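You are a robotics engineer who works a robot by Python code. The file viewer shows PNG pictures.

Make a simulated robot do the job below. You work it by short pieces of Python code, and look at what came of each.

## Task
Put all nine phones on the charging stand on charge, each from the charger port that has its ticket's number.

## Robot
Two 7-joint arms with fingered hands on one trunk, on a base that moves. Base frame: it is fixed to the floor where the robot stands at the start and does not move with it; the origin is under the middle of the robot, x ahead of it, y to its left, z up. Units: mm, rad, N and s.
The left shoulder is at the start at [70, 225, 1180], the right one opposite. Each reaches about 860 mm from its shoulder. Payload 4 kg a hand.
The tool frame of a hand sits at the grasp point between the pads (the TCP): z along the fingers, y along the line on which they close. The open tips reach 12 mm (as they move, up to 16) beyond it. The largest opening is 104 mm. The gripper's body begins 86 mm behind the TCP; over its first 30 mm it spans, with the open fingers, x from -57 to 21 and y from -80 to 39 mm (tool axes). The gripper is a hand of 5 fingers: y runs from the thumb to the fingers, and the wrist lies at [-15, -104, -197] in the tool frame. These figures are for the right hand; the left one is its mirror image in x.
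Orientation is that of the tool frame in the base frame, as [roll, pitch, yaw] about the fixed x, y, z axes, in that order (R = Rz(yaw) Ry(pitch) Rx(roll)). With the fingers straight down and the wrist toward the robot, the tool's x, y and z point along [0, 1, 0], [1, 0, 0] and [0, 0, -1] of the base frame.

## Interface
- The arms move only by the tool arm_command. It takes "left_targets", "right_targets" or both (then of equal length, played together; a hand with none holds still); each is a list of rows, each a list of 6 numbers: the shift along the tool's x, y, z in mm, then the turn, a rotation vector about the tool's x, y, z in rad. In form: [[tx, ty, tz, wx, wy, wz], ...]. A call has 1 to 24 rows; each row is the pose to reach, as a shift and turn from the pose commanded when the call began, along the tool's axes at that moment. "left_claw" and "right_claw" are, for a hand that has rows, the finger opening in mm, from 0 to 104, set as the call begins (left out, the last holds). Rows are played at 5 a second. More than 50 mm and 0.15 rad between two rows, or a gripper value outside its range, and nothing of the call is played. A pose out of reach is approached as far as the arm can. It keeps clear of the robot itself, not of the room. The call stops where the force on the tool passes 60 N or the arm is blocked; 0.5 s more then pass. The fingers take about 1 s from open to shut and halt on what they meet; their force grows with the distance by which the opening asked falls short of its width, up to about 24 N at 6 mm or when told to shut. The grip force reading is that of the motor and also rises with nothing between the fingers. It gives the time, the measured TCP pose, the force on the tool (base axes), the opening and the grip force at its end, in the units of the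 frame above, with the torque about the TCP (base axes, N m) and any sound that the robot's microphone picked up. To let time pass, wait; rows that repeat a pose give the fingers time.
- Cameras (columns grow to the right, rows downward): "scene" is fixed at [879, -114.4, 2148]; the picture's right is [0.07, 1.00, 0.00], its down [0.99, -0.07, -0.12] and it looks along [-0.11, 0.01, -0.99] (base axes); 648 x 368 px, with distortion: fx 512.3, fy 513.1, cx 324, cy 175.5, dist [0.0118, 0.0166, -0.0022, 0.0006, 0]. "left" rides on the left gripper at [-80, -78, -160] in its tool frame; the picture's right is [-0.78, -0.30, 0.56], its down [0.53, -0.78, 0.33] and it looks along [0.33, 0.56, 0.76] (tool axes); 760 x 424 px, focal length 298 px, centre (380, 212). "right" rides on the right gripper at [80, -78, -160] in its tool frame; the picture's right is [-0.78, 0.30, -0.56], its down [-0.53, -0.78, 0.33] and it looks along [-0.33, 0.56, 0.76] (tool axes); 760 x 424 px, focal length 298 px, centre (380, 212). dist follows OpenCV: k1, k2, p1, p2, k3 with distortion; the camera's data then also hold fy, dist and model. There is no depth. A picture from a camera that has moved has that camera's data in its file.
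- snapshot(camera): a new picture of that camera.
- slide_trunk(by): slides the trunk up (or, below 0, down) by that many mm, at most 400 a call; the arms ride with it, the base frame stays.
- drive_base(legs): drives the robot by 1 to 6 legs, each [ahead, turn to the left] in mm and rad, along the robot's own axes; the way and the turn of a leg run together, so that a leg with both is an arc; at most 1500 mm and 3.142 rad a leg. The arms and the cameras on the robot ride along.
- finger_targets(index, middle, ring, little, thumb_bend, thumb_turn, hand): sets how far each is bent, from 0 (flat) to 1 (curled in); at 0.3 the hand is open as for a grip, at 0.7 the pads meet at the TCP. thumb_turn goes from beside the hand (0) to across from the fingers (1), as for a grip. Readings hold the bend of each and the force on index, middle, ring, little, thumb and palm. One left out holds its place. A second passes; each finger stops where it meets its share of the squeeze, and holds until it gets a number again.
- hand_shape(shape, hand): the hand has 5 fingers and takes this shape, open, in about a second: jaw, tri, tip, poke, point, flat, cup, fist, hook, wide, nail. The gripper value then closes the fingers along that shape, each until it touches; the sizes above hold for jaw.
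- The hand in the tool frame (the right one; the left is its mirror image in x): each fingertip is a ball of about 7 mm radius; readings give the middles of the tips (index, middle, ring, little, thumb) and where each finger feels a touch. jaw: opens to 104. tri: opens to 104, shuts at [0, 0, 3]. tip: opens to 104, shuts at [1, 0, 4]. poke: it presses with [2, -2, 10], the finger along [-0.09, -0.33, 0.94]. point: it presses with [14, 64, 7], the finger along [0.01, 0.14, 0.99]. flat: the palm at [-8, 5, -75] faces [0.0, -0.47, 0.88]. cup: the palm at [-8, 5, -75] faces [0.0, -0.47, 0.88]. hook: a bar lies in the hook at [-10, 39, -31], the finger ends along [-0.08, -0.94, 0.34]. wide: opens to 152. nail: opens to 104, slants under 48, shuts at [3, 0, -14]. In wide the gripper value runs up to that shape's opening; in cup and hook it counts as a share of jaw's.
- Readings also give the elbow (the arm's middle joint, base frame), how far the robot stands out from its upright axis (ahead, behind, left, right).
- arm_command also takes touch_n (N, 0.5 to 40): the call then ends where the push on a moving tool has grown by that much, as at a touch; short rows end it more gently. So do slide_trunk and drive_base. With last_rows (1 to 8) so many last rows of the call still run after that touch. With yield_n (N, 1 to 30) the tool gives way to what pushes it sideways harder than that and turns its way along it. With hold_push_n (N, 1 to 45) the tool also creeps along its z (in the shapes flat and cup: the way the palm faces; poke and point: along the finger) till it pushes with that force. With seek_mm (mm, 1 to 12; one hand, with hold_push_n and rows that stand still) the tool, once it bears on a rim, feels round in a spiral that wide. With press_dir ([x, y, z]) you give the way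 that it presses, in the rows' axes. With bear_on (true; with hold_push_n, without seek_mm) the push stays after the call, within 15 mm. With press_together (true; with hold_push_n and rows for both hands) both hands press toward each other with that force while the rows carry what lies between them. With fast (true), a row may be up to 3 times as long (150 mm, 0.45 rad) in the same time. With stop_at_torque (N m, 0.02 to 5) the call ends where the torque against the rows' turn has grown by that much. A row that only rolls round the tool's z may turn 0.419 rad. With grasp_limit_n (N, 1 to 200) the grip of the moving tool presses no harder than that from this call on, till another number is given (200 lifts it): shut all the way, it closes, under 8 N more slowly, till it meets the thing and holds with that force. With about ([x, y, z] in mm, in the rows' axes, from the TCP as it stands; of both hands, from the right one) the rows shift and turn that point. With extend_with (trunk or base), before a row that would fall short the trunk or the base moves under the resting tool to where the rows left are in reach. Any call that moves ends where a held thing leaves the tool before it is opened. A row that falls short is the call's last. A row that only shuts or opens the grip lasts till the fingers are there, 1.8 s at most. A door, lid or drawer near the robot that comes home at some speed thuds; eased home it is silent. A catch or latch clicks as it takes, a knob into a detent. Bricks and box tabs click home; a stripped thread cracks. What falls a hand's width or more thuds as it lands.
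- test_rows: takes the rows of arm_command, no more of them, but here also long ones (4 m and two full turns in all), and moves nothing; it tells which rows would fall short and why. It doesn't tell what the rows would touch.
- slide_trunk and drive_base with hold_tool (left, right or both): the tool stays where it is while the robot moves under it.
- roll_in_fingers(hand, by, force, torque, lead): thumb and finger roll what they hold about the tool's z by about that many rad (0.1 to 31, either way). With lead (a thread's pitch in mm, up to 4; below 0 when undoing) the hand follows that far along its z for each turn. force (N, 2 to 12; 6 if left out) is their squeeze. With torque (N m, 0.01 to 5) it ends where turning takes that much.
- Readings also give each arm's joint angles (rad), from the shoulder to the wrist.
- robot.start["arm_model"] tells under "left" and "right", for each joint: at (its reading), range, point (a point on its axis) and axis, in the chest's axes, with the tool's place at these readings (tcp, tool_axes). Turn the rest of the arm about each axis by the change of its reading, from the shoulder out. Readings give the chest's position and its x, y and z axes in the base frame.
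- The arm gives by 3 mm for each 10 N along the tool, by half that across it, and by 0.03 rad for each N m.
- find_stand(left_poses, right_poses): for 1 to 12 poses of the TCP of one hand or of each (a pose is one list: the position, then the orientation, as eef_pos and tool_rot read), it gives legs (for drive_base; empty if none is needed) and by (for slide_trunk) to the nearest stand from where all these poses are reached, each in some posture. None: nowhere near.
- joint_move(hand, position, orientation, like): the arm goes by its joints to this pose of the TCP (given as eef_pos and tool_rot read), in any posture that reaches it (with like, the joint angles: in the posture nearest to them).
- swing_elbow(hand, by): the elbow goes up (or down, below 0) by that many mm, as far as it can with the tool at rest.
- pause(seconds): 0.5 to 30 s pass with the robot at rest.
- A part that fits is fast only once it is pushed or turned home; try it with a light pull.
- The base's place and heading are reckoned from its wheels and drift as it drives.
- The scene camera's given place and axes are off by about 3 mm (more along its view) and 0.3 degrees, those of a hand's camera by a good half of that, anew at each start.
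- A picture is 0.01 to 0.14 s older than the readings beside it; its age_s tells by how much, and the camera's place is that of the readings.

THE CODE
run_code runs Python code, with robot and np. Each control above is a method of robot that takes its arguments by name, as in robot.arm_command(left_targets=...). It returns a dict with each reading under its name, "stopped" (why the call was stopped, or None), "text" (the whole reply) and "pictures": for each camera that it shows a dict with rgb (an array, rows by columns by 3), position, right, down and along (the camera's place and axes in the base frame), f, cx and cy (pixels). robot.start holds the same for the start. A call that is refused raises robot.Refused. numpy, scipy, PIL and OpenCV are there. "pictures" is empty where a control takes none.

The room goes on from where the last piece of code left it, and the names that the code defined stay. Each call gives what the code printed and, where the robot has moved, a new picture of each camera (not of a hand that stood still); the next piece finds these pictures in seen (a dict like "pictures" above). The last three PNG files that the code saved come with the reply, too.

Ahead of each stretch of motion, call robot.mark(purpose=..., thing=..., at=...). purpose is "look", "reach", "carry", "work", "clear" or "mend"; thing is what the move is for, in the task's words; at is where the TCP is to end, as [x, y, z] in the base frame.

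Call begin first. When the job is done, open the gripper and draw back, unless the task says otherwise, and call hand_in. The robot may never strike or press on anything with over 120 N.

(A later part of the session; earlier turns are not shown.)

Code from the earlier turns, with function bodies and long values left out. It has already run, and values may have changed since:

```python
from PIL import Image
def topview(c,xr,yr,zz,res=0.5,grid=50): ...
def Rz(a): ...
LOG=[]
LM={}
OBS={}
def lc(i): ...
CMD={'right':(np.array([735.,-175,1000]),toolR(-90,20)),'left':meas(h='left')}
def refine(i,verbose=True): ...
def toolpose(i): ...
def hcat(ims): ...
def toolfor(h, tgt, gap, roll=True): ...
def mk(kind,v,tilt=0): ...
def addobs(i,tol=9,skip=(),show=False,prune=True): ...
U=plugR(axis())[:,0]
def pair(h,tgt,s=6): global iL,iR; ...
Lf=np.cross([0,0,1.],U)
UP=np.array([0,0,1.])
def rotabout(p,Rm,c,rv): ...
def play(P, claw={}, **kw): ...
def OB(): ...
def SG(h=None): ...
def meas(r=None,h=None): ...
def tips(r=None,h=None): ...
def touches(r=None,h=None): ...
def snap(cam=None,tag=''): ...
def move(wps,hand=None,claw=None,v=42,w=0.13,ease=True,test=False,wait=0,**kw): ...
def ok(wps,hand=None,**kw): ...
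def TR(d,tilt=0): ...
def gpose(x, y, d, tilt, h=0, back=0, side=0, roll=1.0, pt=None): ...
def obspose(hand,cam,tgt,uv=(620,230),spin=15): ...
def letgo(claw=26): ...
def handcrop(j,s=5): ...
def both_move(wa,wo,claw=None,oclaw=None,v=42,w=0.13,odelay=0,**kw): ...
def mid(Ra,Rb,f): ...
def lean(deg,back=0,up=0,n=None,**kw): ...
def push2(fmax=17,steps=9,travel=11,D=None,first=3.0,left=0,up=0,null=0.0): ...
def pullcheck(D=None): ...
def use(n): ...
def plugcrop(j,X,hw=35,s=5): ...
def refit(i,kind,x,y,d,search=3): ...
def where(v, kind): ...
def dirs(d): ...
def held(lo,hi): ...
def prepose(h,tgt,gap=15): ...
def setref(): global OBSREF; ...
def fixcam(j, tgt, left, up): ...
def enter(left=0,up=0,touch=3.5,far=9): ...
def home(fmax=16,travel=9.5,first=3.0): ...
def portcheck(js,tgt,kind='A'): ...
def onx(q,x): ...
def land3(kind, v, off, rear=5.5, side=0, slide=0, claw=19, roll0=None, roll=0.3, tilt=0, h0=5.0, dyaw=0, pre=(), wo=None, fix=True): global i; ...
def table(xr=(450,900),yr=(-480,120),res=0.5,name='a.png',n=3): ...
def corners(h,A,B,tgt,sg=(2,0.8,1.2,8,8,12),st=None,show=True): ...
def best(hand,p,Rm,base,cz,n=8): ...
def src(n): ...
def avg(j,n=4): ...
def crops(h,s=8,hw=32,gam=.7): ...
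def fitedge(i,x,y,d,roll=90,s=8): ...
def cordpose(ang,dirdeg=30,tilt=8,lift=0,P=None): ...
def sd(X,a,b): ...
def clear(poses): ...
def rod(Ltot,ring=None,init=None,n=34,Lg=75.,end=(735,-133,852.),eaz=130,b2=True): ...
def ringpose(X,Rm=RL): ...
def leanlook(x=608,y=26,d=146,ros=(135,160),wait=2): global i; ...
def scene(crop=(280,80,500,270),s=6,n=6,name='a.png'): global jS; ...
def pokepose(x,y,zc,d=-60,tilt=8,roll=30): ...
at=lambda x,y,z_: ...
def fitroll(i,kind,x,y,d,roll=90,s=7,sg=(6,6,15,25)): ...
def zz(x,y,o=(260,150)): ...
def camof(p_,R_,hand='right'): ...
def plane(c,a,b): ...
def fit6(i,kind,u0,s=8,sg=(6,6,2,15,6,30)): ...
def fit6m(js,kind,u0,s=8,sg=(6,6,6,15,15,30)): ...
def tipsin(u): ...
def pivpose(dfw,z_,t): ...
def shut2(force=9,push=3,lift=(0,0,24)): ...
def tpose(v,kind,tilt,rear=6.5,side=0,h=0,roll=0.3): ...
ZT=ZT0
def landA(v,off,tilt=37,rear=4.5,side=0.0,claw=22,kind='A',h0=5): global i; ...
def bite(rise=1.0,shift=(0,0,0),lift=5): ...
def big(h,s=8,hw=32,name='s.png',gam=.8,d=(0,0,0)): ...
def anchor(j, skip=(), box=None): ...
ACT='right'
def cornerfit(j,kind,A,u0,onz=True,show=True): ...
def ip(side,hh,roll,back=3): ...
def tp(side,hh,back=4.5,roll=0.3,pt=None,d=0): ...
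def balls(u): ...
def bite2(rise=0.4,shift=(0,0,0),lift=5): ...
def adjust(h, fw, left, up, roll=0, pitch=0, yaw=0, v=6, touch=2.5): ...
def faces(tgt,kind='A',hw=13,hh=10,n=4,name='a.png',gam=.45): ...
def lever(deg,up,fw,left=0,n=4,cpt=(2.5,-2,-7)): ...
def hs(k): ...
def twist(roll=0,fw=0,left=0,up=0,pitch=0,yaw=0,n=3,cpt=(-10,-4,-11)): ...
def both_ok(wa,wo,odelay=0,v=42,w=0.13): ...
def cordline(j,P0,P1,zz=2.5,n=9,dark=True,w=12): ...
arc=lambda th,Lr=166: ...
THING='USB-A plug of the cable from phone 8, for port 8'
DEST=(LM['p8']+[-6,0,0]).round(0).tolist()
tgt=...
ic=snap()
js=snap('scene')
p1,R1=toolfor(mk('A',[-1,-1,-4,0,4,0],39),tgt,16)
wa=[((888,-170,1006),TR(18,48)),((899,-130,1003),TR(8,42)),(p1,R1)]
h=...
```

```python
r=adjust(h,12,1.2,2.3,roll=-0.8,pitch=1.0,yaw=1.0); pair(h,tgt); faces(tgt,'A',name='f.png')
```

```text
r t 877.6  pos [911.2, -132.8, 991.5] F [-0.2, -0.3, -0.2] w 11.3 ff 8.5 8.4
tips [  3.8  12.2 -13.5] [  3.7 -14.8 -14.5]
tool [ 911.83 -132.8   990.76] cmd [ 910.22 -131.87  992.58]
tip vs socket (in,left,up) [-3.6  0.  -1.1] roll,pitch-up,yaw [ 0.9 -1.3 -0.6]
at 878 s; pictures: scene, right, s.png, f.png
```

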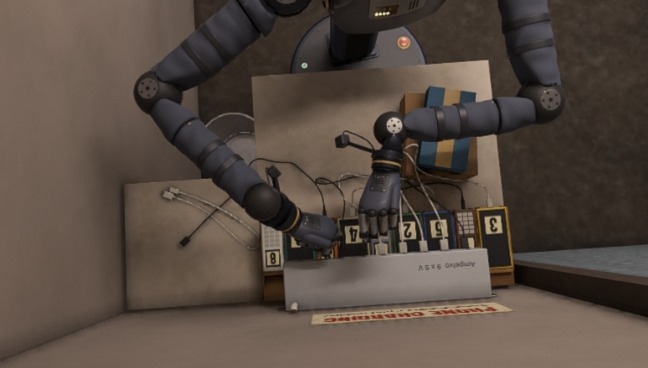

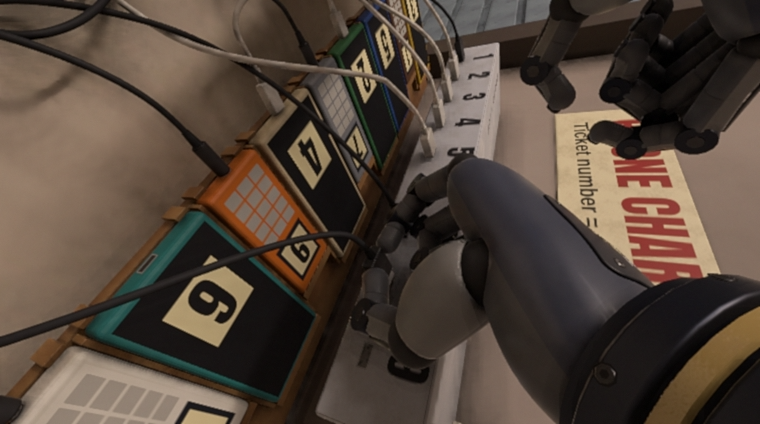

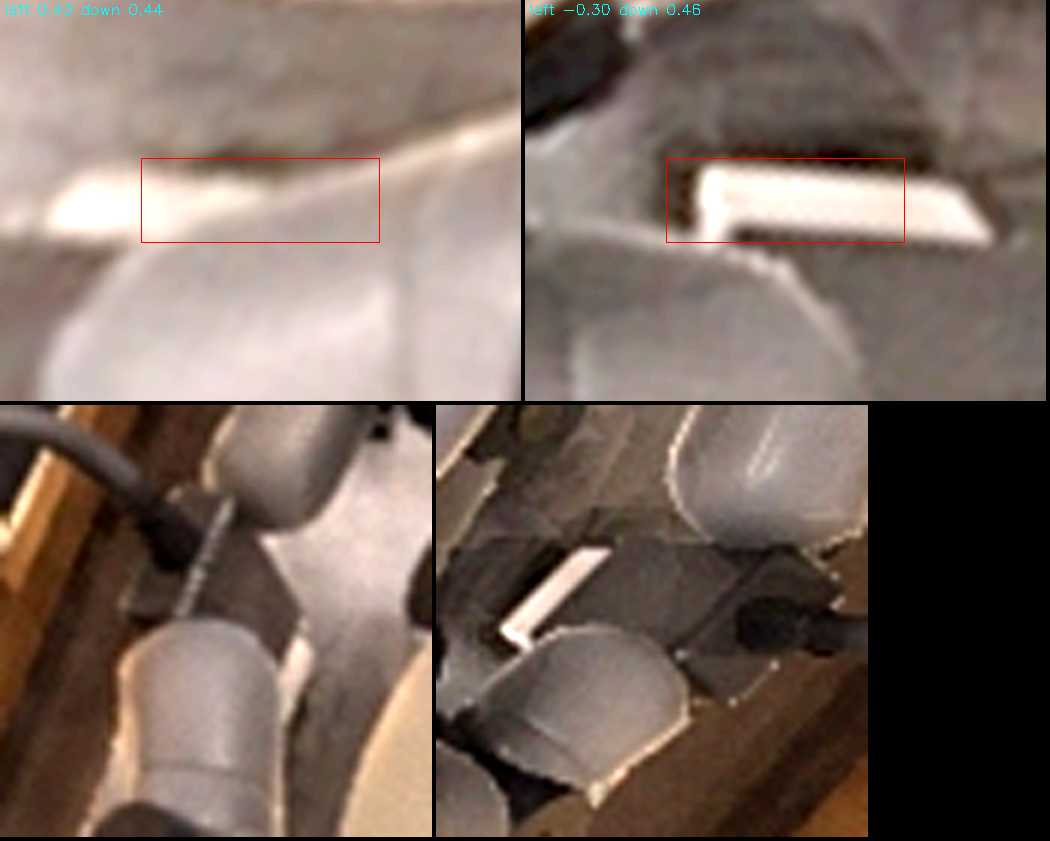

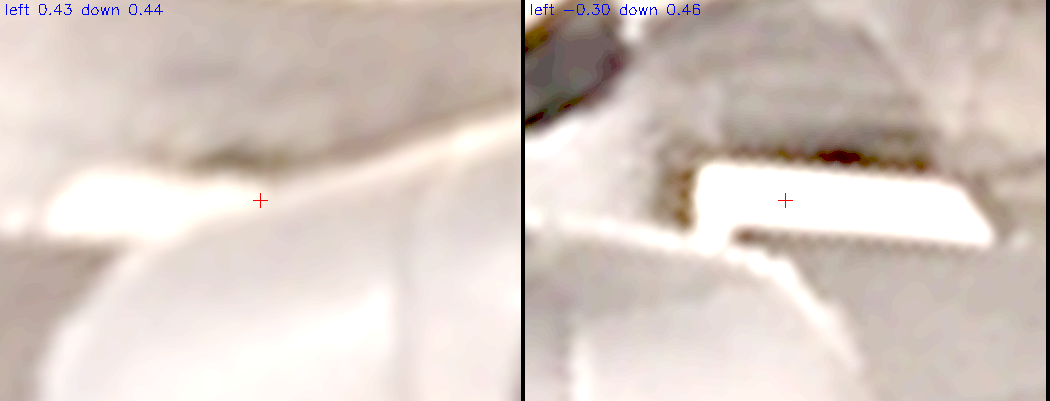

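```python
r=adjust(h,3.6,0.2,-1.2,roll=-2.8); pair(h,tgt); faces(tgt,'A',name='f.png',gam=.8)
```

```text
r t 878.5  pos [913.5, -133.9, 989.5] F [0.1, 0.0, 0.4] w 11.3 ff 9.5 9.2
tips [  3.8  12.2 -13.5] [  3.3 -14.7 -14.5]
tool [ 915.12 -132.79  988.99] cmd [ 913.82 -131.82  991.35]
tip vs socket (in,left,up) [-0.3  0.2 -2.9] roll,pitch-up,yaw [-2.  -1.4 -0.7]
at 879 s; pictures: scene, right, s.png, f.png
```

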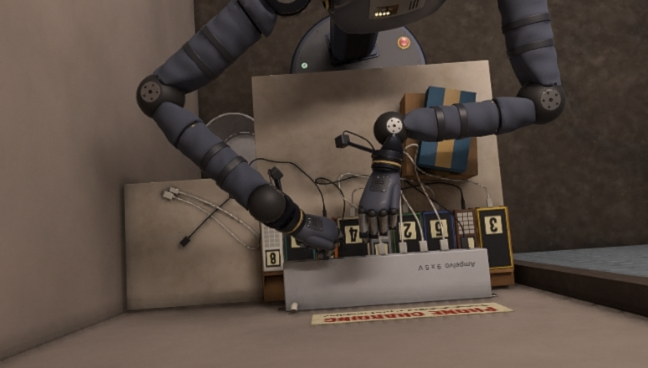

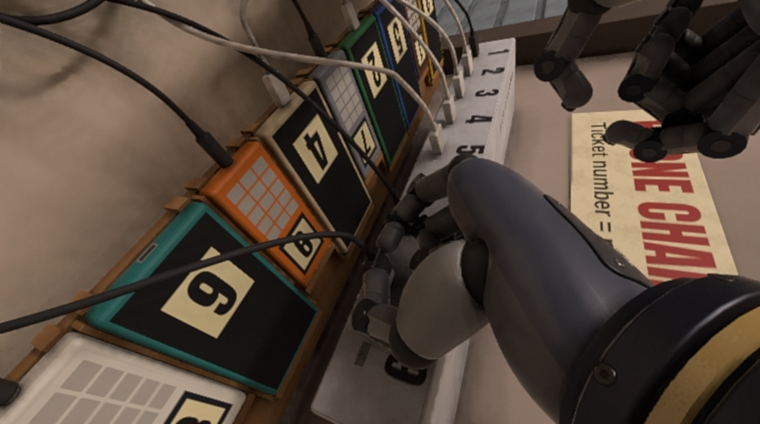

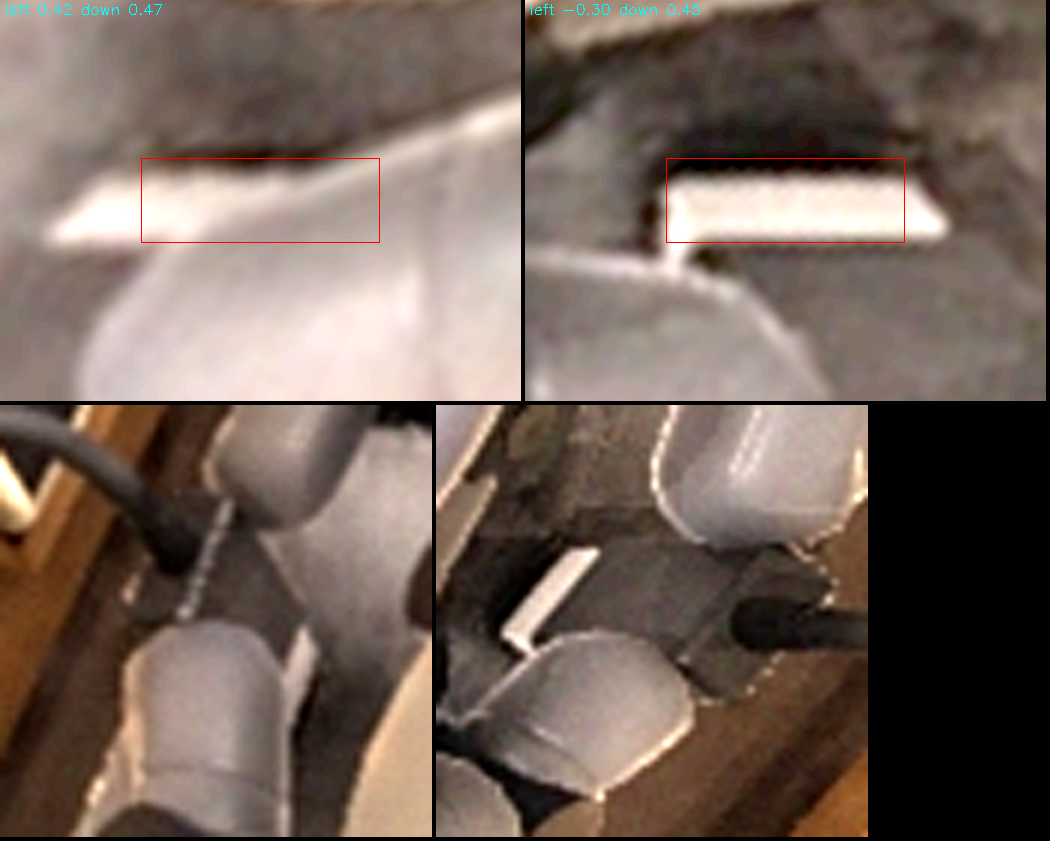

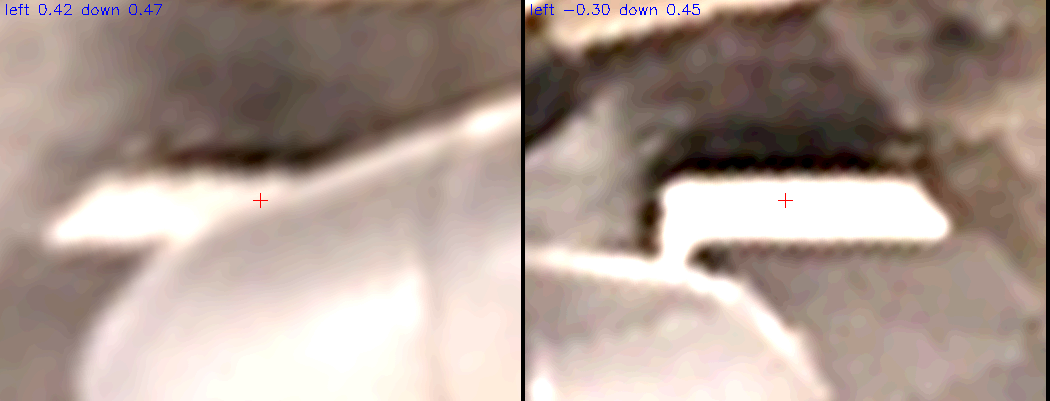

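```python
robot.mark(purpose='work',thing=THING,at=(meas()[0]+11*U).round(0).tolist())
r=enter(-0.4,0.1,touch=3.0,far=9); touches(); pair(h,tgt); faces(tgt,'A',name='f.png',gam=.8)
```

```text
r t 879.9 stopped in row 5 touch pos [917.7, -132.9, 990.9] F [-1.1, -0.2, 0.1] w 11.3 ff 8.0 8.3
tips [  3.1  11.7 -14.3] [  3.3 -14.7 -14.5]
in 4.2
touch [(0, [1.3, 7.7, -10.0], [911, -125, 998]), (4, [2.1, -8.4, -11.3], [909, -141, 999])]
tool [ 917.46 -132.59  989.72] cmd [ 917.7  -132.27  991.45]
tip vs socket (in,left,up) [ 2.1  0.4 -2.2] roll,pitch-up,yaw [-1.9 -1.6 -0.7]
at 880 s; pictures: scene, s.png, f.png
```

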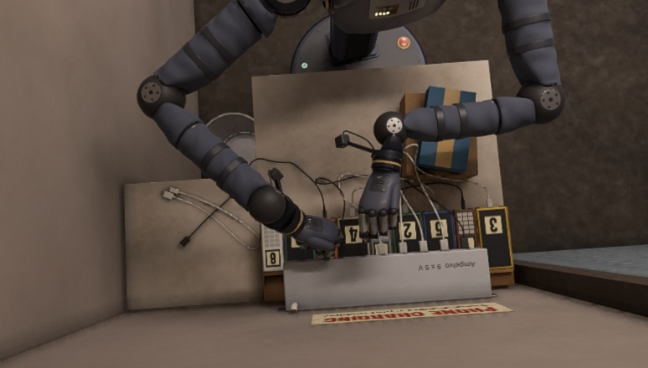

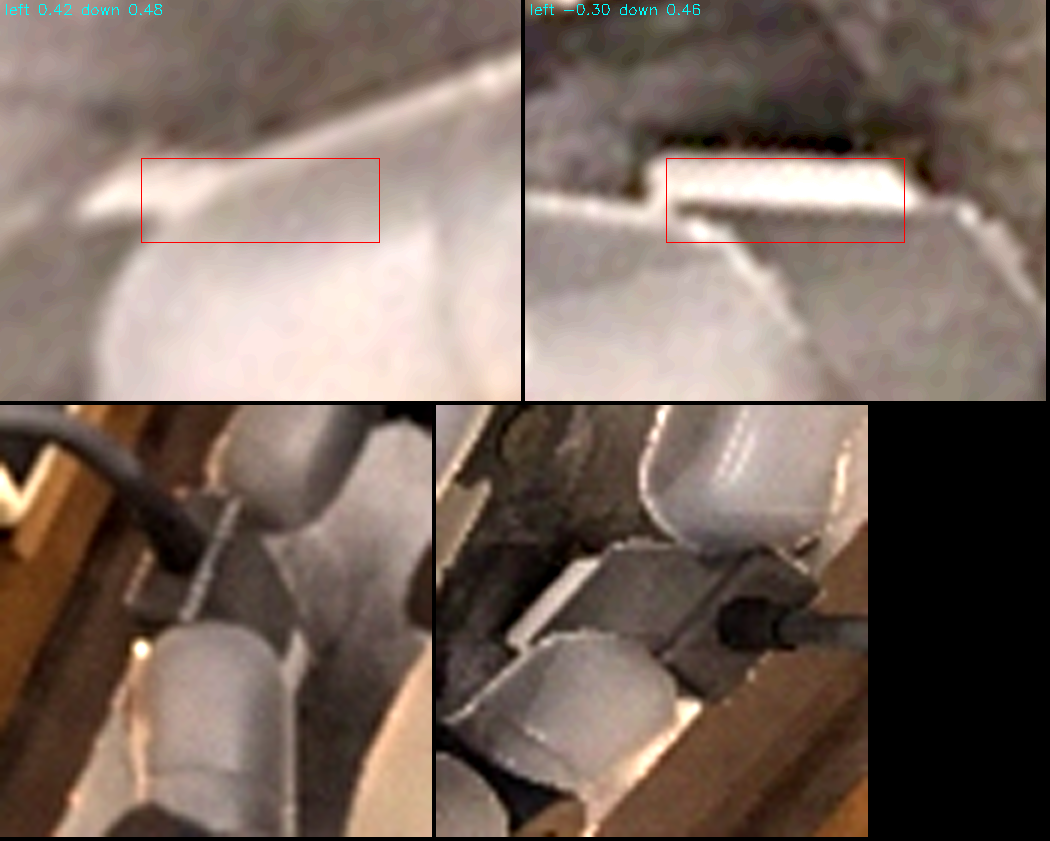

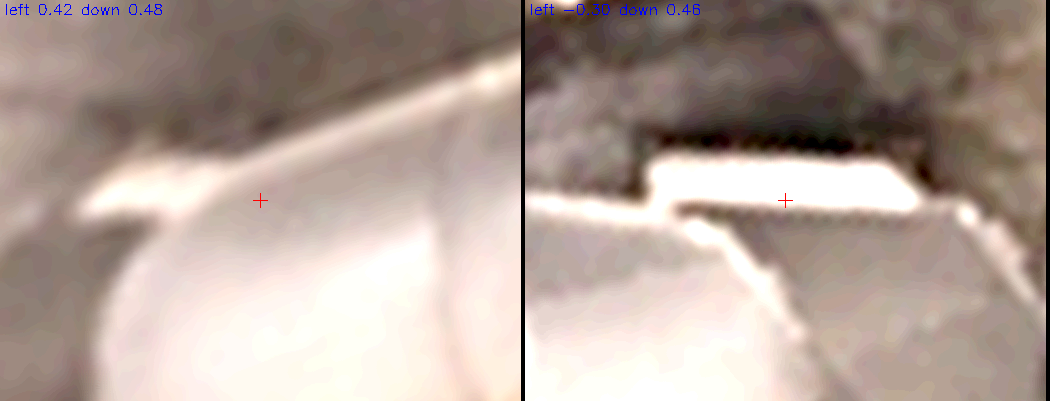

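```python
got=push2(fmax=11,steps=6,travel=11,first=2.6,left=-0.6,null=0.3)
if not got: pair(h,tgt); big(h,gam=.55,name='b.png')
```

```text
r t 880.7  pos [918.0, -134.2, 989.9] F [-3.1, -0.7, 0.1] w 11.3 ff 11.8 11.1
r t 881.4  pos [919.5, -134.8, 990.6] F [-4.9, -0.3, -0.7] w 10.4 ff 17.0 18.0
r t 881.8  pos [921.4, -135.8, 990.3] F [-8.6, -2.4, -0.2] w 10.4 ff 17.6 19.3
r t 882.3  pos [920.5, -136.0, 990.6] F [-10.2, -2.5, 0.3] w 10.5 ff 18.5 20.3
r t 882.8  pos [920.9, -135.9, 990.5] F [-9.4, -2.7, 1.5] w 10.5 ff 18.9 20.6
r t 883.3  pos [923.6, -134.0, 991.3] F [-10.3, -3.1, -0.6] w 10.8 ff 18.5 21.5 [18.5, 0.0, 0.7, 0.0, 21.5, 0.0]
travel 5.9
tips [  6.6  11.4 -13.9] [  4.7 -14.1 -14.8]
touch [(0, [4.7, 7.3, -8.8], [915, -127, 995]), (2, [-35.1, 16.7, -32.0], [933, -114, 1037]), (4, [2.5, -8.4, -8.7], [917, -142, 997])]
tool [ 924.14 -134.05  989.65] cmd [ 928.71 -133.46  991.45]
tip vs socket (in,left,up) [ 8.8 -1.  -2.2] roll,pitch-up,yaw [-1.9 -1.5 -0.7]
at 883 s; pictures: scene, right, t.png, s.png, b.png
```

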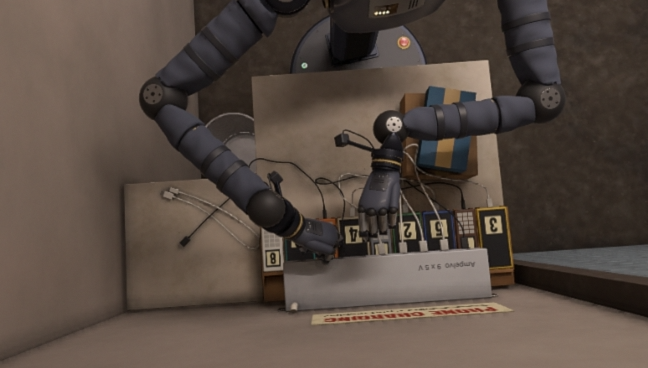

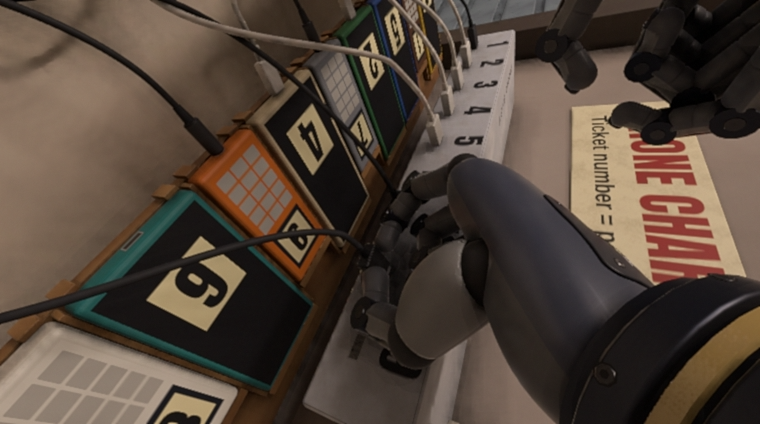

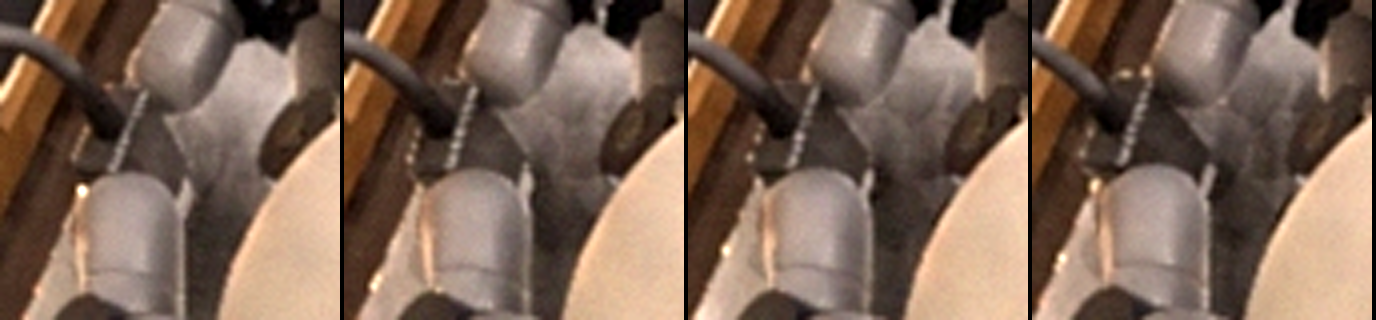

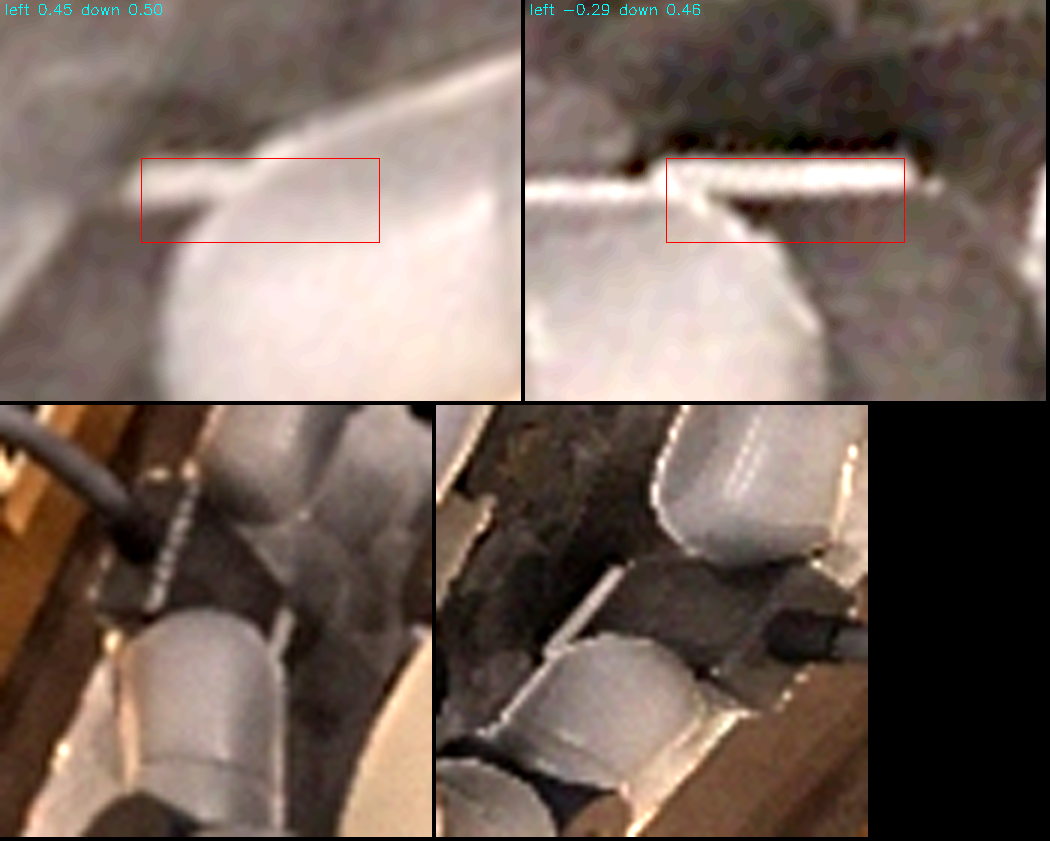

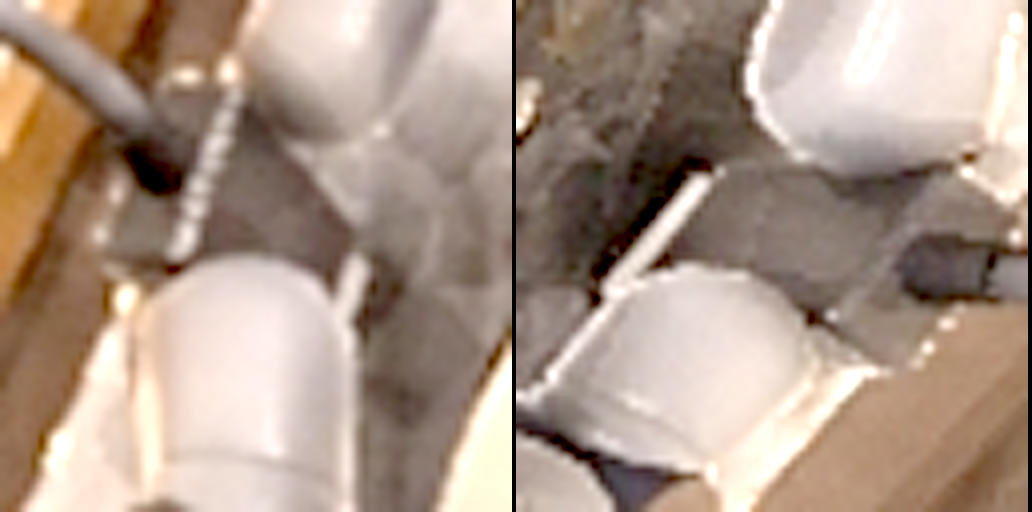

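```python
h2=corners(h,{'RL':(240,95),'FL':(355,240),'RR':(178,262,1.5),'RRb':(108,262,1.5),'RLb':(165,85,2)},{'FR':(720,168),'FL':(618,298,2),'RR':(950,175,1.5),'RL':(828,320),'RLb':(905,372,1.5)},tgt,sg=(4,1.5,2.5,8,10,10)); print(np.degrees(np.arcsin(-meas()[1][2,0])))
```

```text
corners [ 1.88 -0.22 -2.36  3.57  8.13  1.48] tool shift [ 0.29 -1.34 -0.06] tip [-15.43   1.02   7.98] res 1.1
tip vs socket (in,left,up) [ 8.7 -0.2 -2.4] roll,pitch-up,yaw [-1.7  4.6  4.4]
35.6379748571372
at 883 s; pictures: o.png
```

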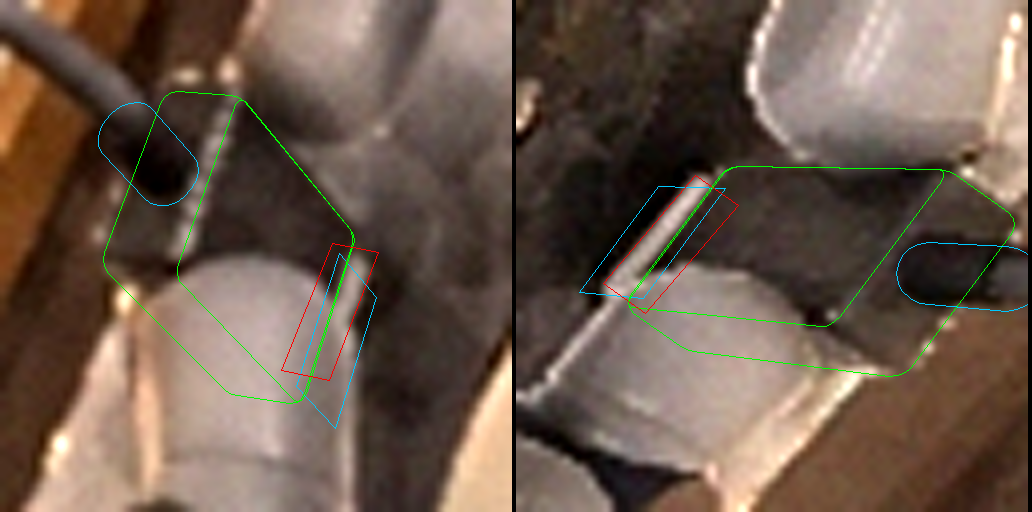

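```python
def lever2(deg,up,fw,left=0,yaw=0,roll=0,n=4,cpt=(3.5,-1,-8.5)):
    p0,R0=CMD[ACT]; c=p0+R0@(np.array(cpt)*[SG(),1,1]); P=[]
    for k in range(1,n+1):
        f=k/n; p,Rm=rotabout(p0,R0,c,np.radians(f*(-deg*Lf+yaw*UP+roll*U))); P.append((p+(fw*U+left*Lf)*f+UP*up*min(1,f*1.4),Rm))
    r=play({ACT:P}); tips(); touches(); print('tilt',round(np.degrees(np.arcsin(-SG()*meas()[1][2,0])),1)); return r
r=lever2(7,up=1.3,fw=0.8,left=0.2,yaw=-4); pair(h2,tgt); big(h2,gam=.55,name='b.png')
```

```text
r t 884.4  pos [925.9, -133.8, 992.9] F [-8.0, -0.9, -0.1] w 10.7 ff 19.8 21.6
tips [  6.6  11.4 -13.9] [  4.7 -14.1 -14.8]
touch [(0, [4.6, 7.4, -8.9], [917, -126, 996]), (4, [3.8, -9.5, -9.0], [916, -142, 998])]
tilt 42.5
tool [ 926.33 -133.8   991.85] cmd [ 930.08 -133.83  993.74]
tip vs socket (in,left,up) [10.2  0.3  1.9] roll,pitch-up,yaw [-2.3 11.5  0.7]
at 884 s; pictures: scene, right, s.png, b.png
```

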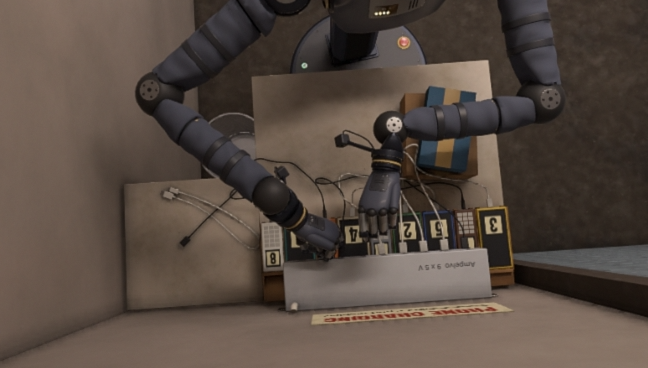

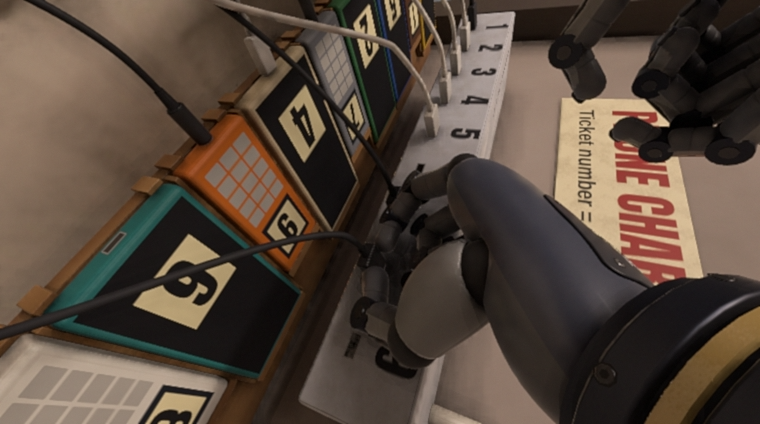

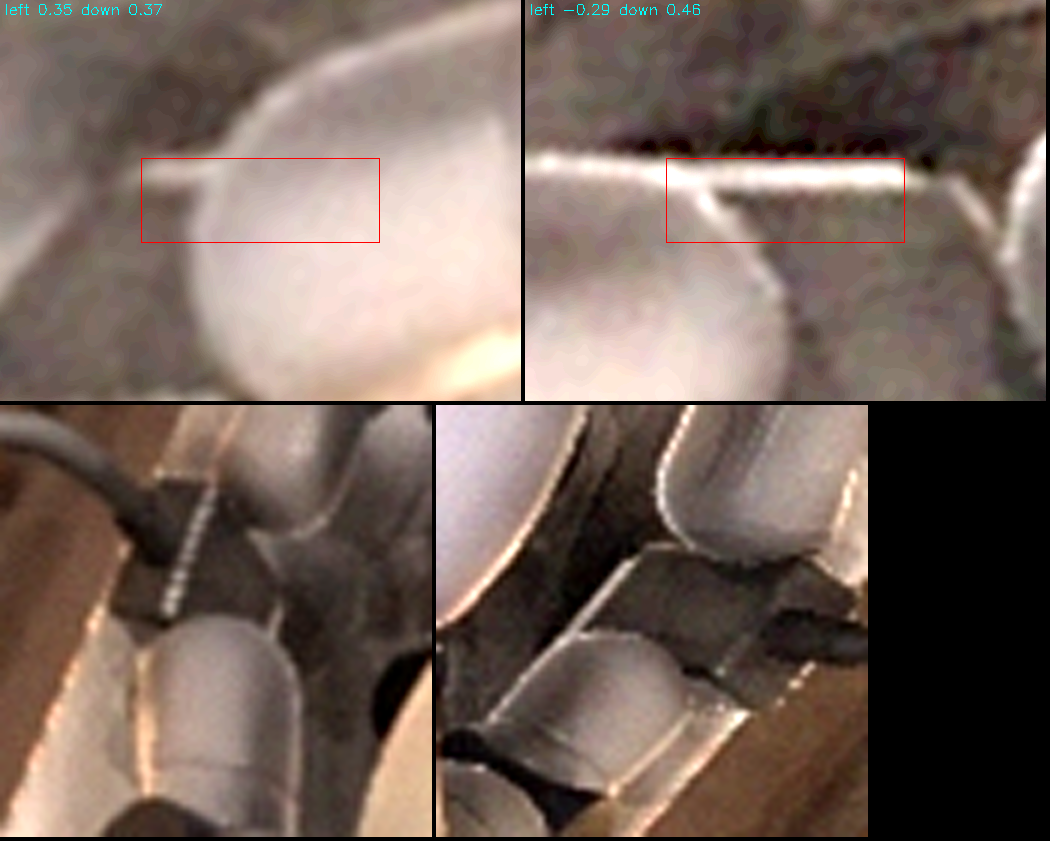

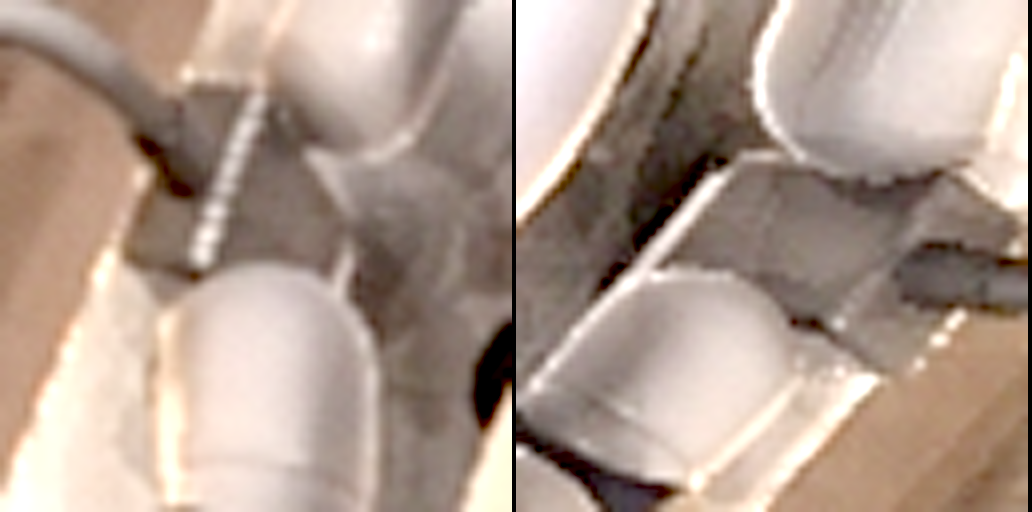

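```python
got=push2(fmax=14,steps=6,travel=7,first=2.2,null=0.3)
if got: r=pullcheck(); r=letgo(19); use('p8')
else: pair(h2,tgt); big(h2,gam=.55,name='b.png')
```

```text
r t 885.1  pos [927.7, -133.9, 993.0] F [-11.1, 0.0, -1.1] w 10.8 ff 20.0 21.8
r t 885.4  pos [927.7, -133.9, 993.0] F [-11.2, 0.3, -0.8] w 10.7 ff 20.2 21.7
r t 885.9  pos [927.5, -133.8, 993.4] F [-12.8, -0.5, 0.0] w 10.8 ff 20.6 21.9 [20.6, 0.0, 1.2, 0.0, 21.9, 0.0]
r t 886.3  pos [927.7, -133.8, 993.4] F [-14.5, -0.5, -1.6] w 10.7 ff 19.3 21.8 [19.3, 0.1, 7.1, 0.1, 21.8, 0.0]
['heard: snap'] in 1.8
travel 1.8
tips [  6.6  11.4 -13.9] [  4.7 -14.1 -14.8]
touch [(0, [4.4, 6.9, -9.0], [919, -126, 997]), (2, [-33.6, 12.1, -36.5], [929, -119, 1042]), (4, [4.0, -8.4, -9.0], [918, -141, 998])]
r t 888.0  pos [924.5, -135.6, 992.0] F [2.0, 1.4, -1.3] w 10.2 ff 8.8 7.3
pull 2.0 []
r t 889.9  pos [924.1, -135.7, 992.2] F [-0.1, 0.0, 0.0] w 18.3 ff 1.2 0.0
at 890 s; pictures: scene, right, t.png
```

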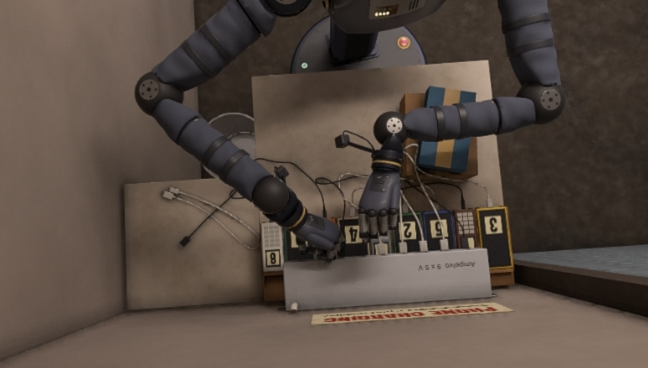

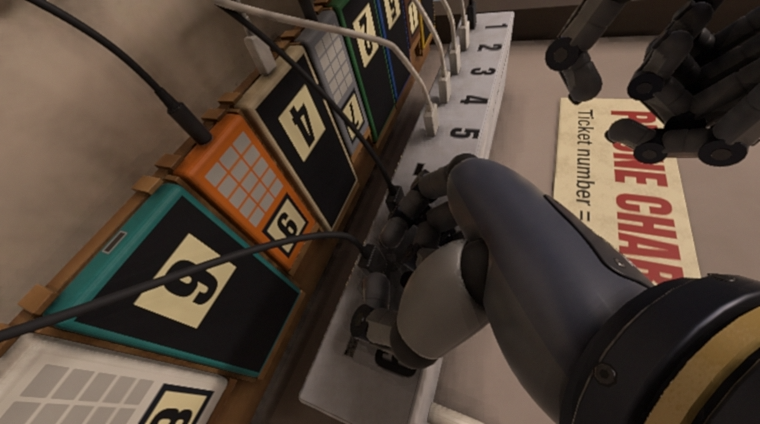

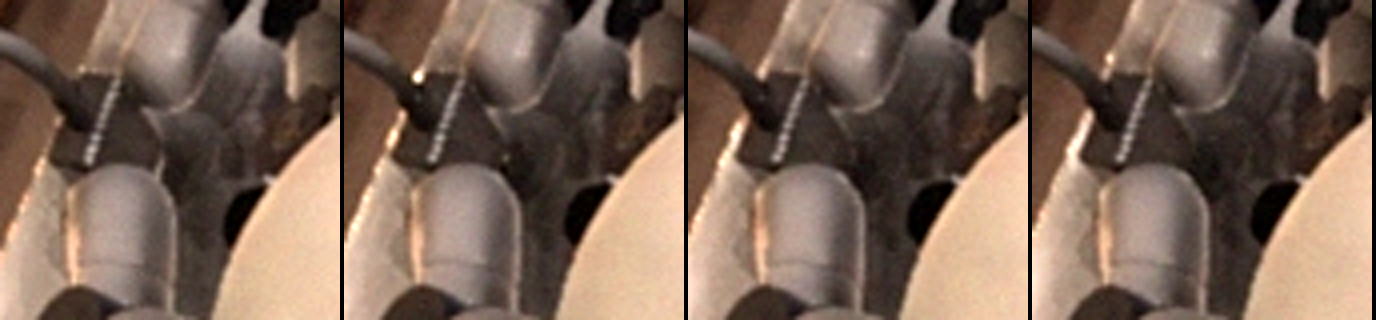

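```python
THING='USB-C plug of the last white cable, for phone 6'; DEST=(LM['s6']+[-10,0,-10]).round(0).tolist(); WHITE=True
p0,R0=CMD['right']; pg,Rg=gpose(752,-470,-117,0,h=55)
wa=[(p0+[-7,1.5,18],R0),((895,-145,1045),TR(-5,40)),((845,-260,1045),TR(-40,22)),((785,-400,985),TR(-90,6)),(pg,Rg)]
po,Ro=obspose('left',(660,LM['s6'][1]+75,1092),LM['s6']+[-14,0,0]); pl,Rl=CMD['left']; wo=[((pl+po)/2+[-8,0,12],mid(Rl,Ro,.5)),(po,Ro)]
if both_ok(wa,wo,odelay=7):
    robot.mark(purpose='reach',thing=THING,at=(pg-[0,0,55]).round(0).tolist())
    r=both_move(wa,wo,claw=19,odelay=7,v=36); print(r['right_elbow'],r['left_elbow'])
    i=snap(); print(addobs(i)); refine(i,False); avg(i,3)
    js=snap('scene'); avg(js,4); Image.fromarray(topview(lc(js),(640,980),(-570,-100),ZT+3,res=0.45)).save('a.png')
    Image.fromarray(topview(lc(i),(700,860),(-540,-340),ZT+3,res=0.22)).save('b.png')
```

```text
every row is in reach min tcp gap 132
r t 894.2  pos [749.9, -471.8, 895.1] F [0.8, 0.3, 0.6] w 19.4 ff 0.1 0.0
l t 894.2  pos [844.4, -84.5, 1031.8] F [0.0, 0.1, 0.5] w 16.4 ff 0.0 0.0
[369.7, -491.8, 1213.8] [646.5, 295.5, 1119.1]
[]
diff 8.18
diff 0.8
at 894 s; pictures: scene, right, left, a.png, b.png
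```

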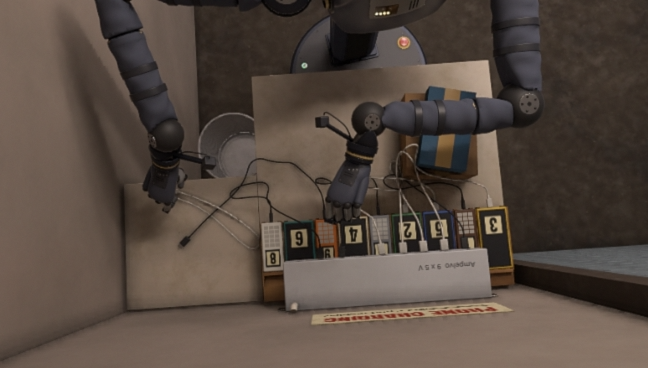

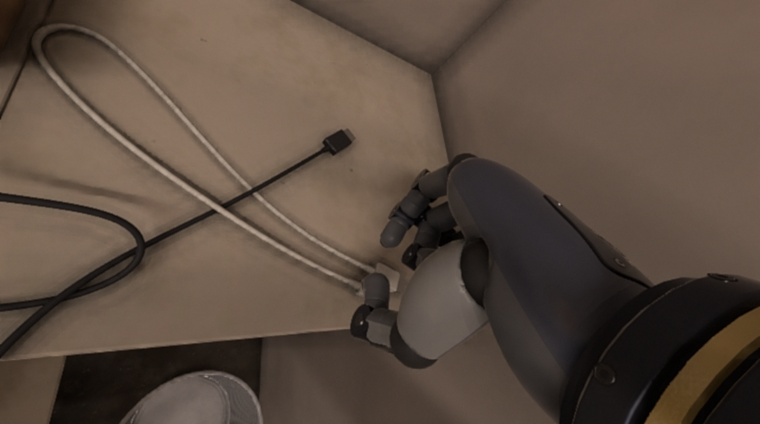

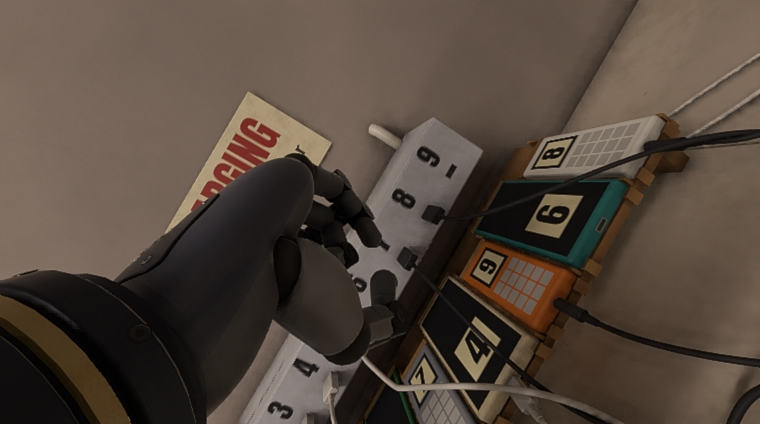

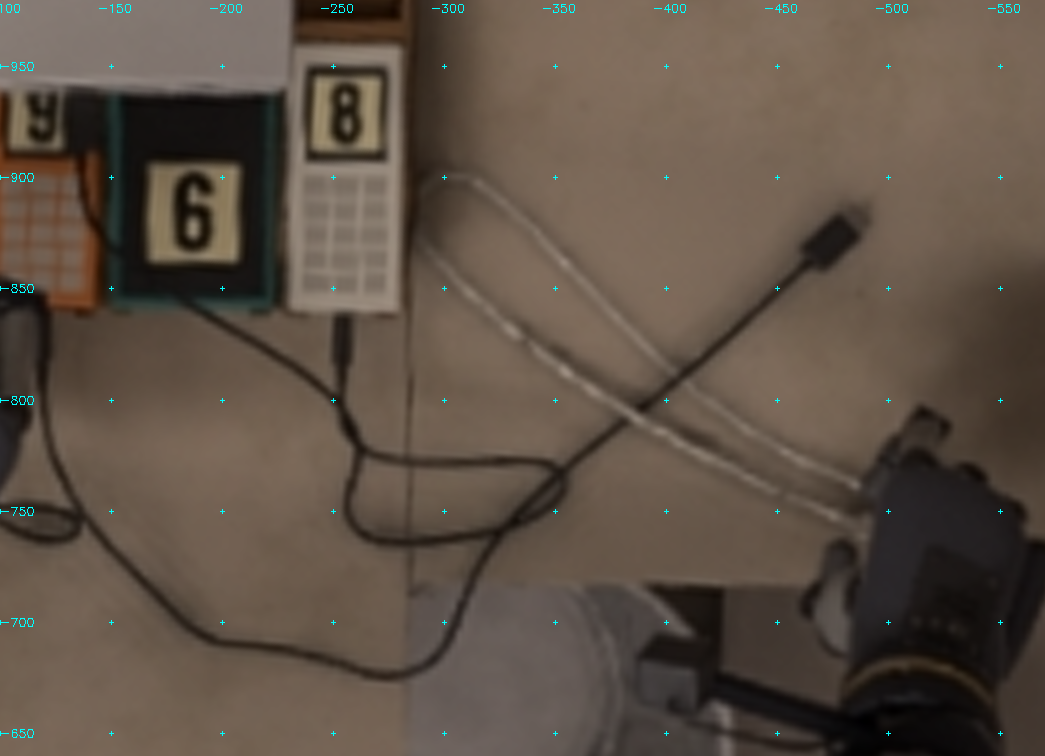

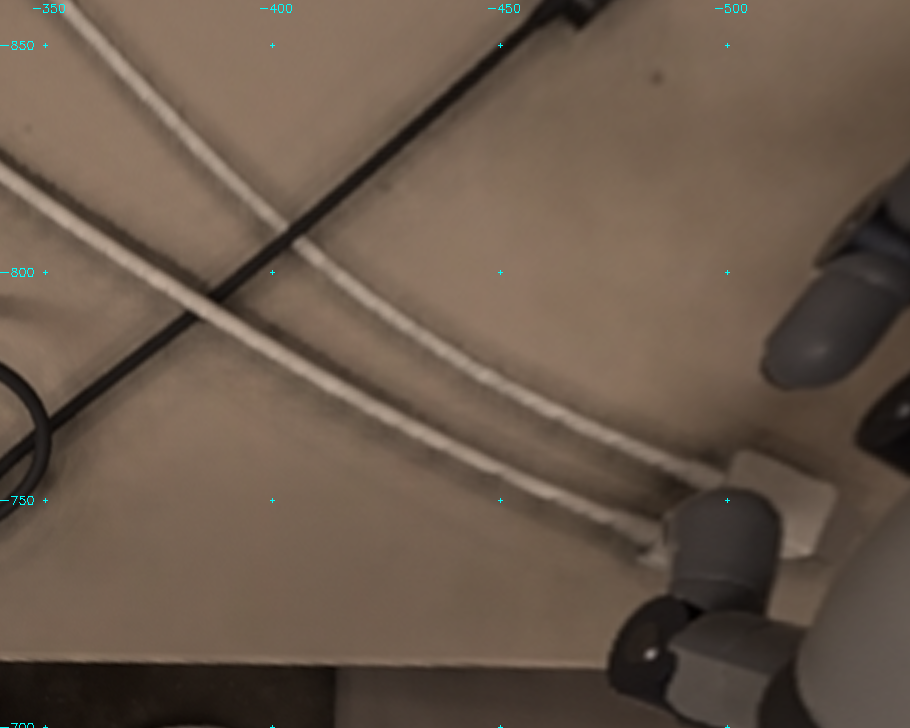

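```python
A_=cordline(i,(776,-446),(760,-482),2.2,5,dark=False,w=7); C_=cordline(i,(760,-441),(747,-473),3.5,5,dark=False,w=7); print(A_.round(1).tolist(),C_.round(1).tolist())
pv,Rv=toolpose(i); off=pv-CMD['right'][0]; print(off)
dv,lv=dirs(-113); pg,Rg=gpose(*A_[2],-113,0,side=3.0,roll=0.0); pg[:2]-=off[:2]
robot.mark(purpose='reach',thing='cord of the white A plug that blocks the USB-C plug',at=pg.round(0).tolist())
r=move([(pg+[0,0,22],Rg),(pg+[0,0,9],Rg)],claw=14,v=20)
i=snap(); addobs(i); refine(i,False); Image.fromarray(handcrop(i)).save('s.png')
A_=cordline(i,(776,-446),(768,-462),2.2,3,dark=False,w=7); print(A_.round(1).tolist()); balls([*A_[2],-113])
```

```text
[[777.8, -446.8], [773.2, -455.6], [769.1, -464.5], [764.7, -473.3], [760.7, -482.3]] [[760.4, -441.2], [757.0, -449.1], [753.1, -456.8], [750.0, -464.9], [746.5, -472.8]]
[-3.13  2.91 -3.39]
r t 895.3  pos [771.8, -472.2, 850.6] F [-0.1, 1.0, 0.4] w 13.8 ff 0.0 0.1
[[778.9, -447.4], [774.8, -455.4], [770.8, -463.4]]
index ball along 4.9 side 16.7 h 13.3
thumb ball along 4.1 side -12.6 h 14.5
at 895 s; pictures: scene, right, s.png
```

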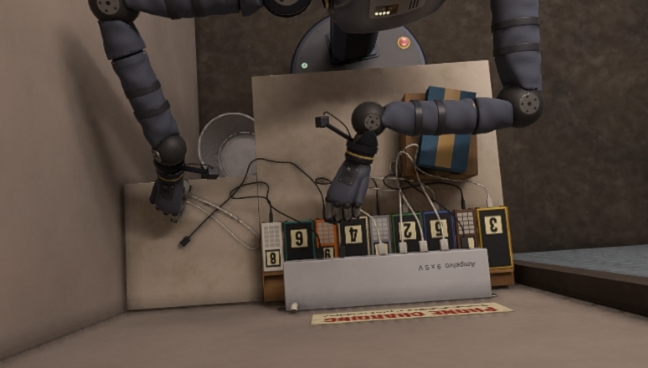

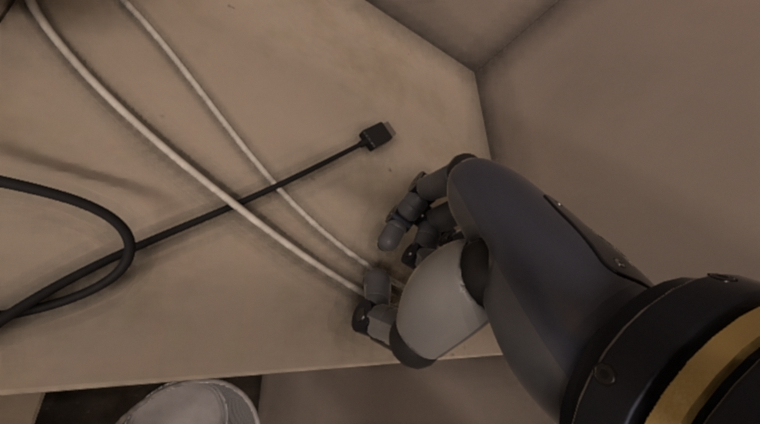

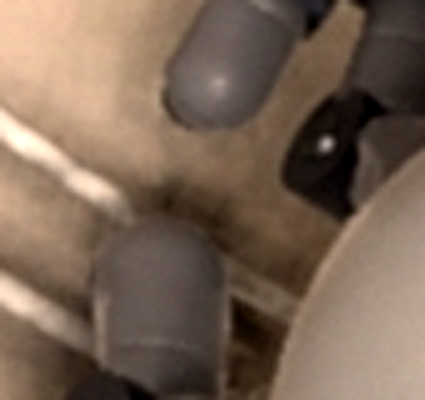

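```python
p0,R0=CMD['right']; pm=meas()[0]; dz=843.6-pm[2]; print(dz)
robot.mark(purpose='work',thing='cord of the white A plug that blocks the USB-C plug',at=(p0+38*lv+[0,0,dz]).round(0).tolist())
r=move([(p0+2.2*lv+[0,0,dz*.55],R0),(p0+4*lv+[0,0,dz],R0)],v=3,ease=False,touch_n=2.5); tips(); touches(); j1=snap()
if not r['stopped']:
    p0,R0=CMD['right']; R1=Rz(np.radians(12))@R0
    r=move([(p0+34*lv+3*dv*0,R1)],v=8,touch_n=4); tips(); touches()
j2=snap(); Image.fromarray(hcat([handcrop(j1),handcrop(j2)])).save('s.png')
```

```text
-7.0
r t 896.3  pos [776.4, -472.7, 843.8] F [-0.4, 0.0, 1.5] w 13.8 ff 0.0 0.1
tips [  3.   14.2 -14. ] [  3.6 -15.1 -15.1]
touch None
r t 898.3  pos [807.2, -486.9, 843.6] F [-0.3, 0.4, 0.7] w 13.9 ff 0.0 0.1
tips [  3.   14.2 -14. ] [  3.6 -15.1 -15.1]
touch None
at 898 s; pictures: scene, right, s.png
```

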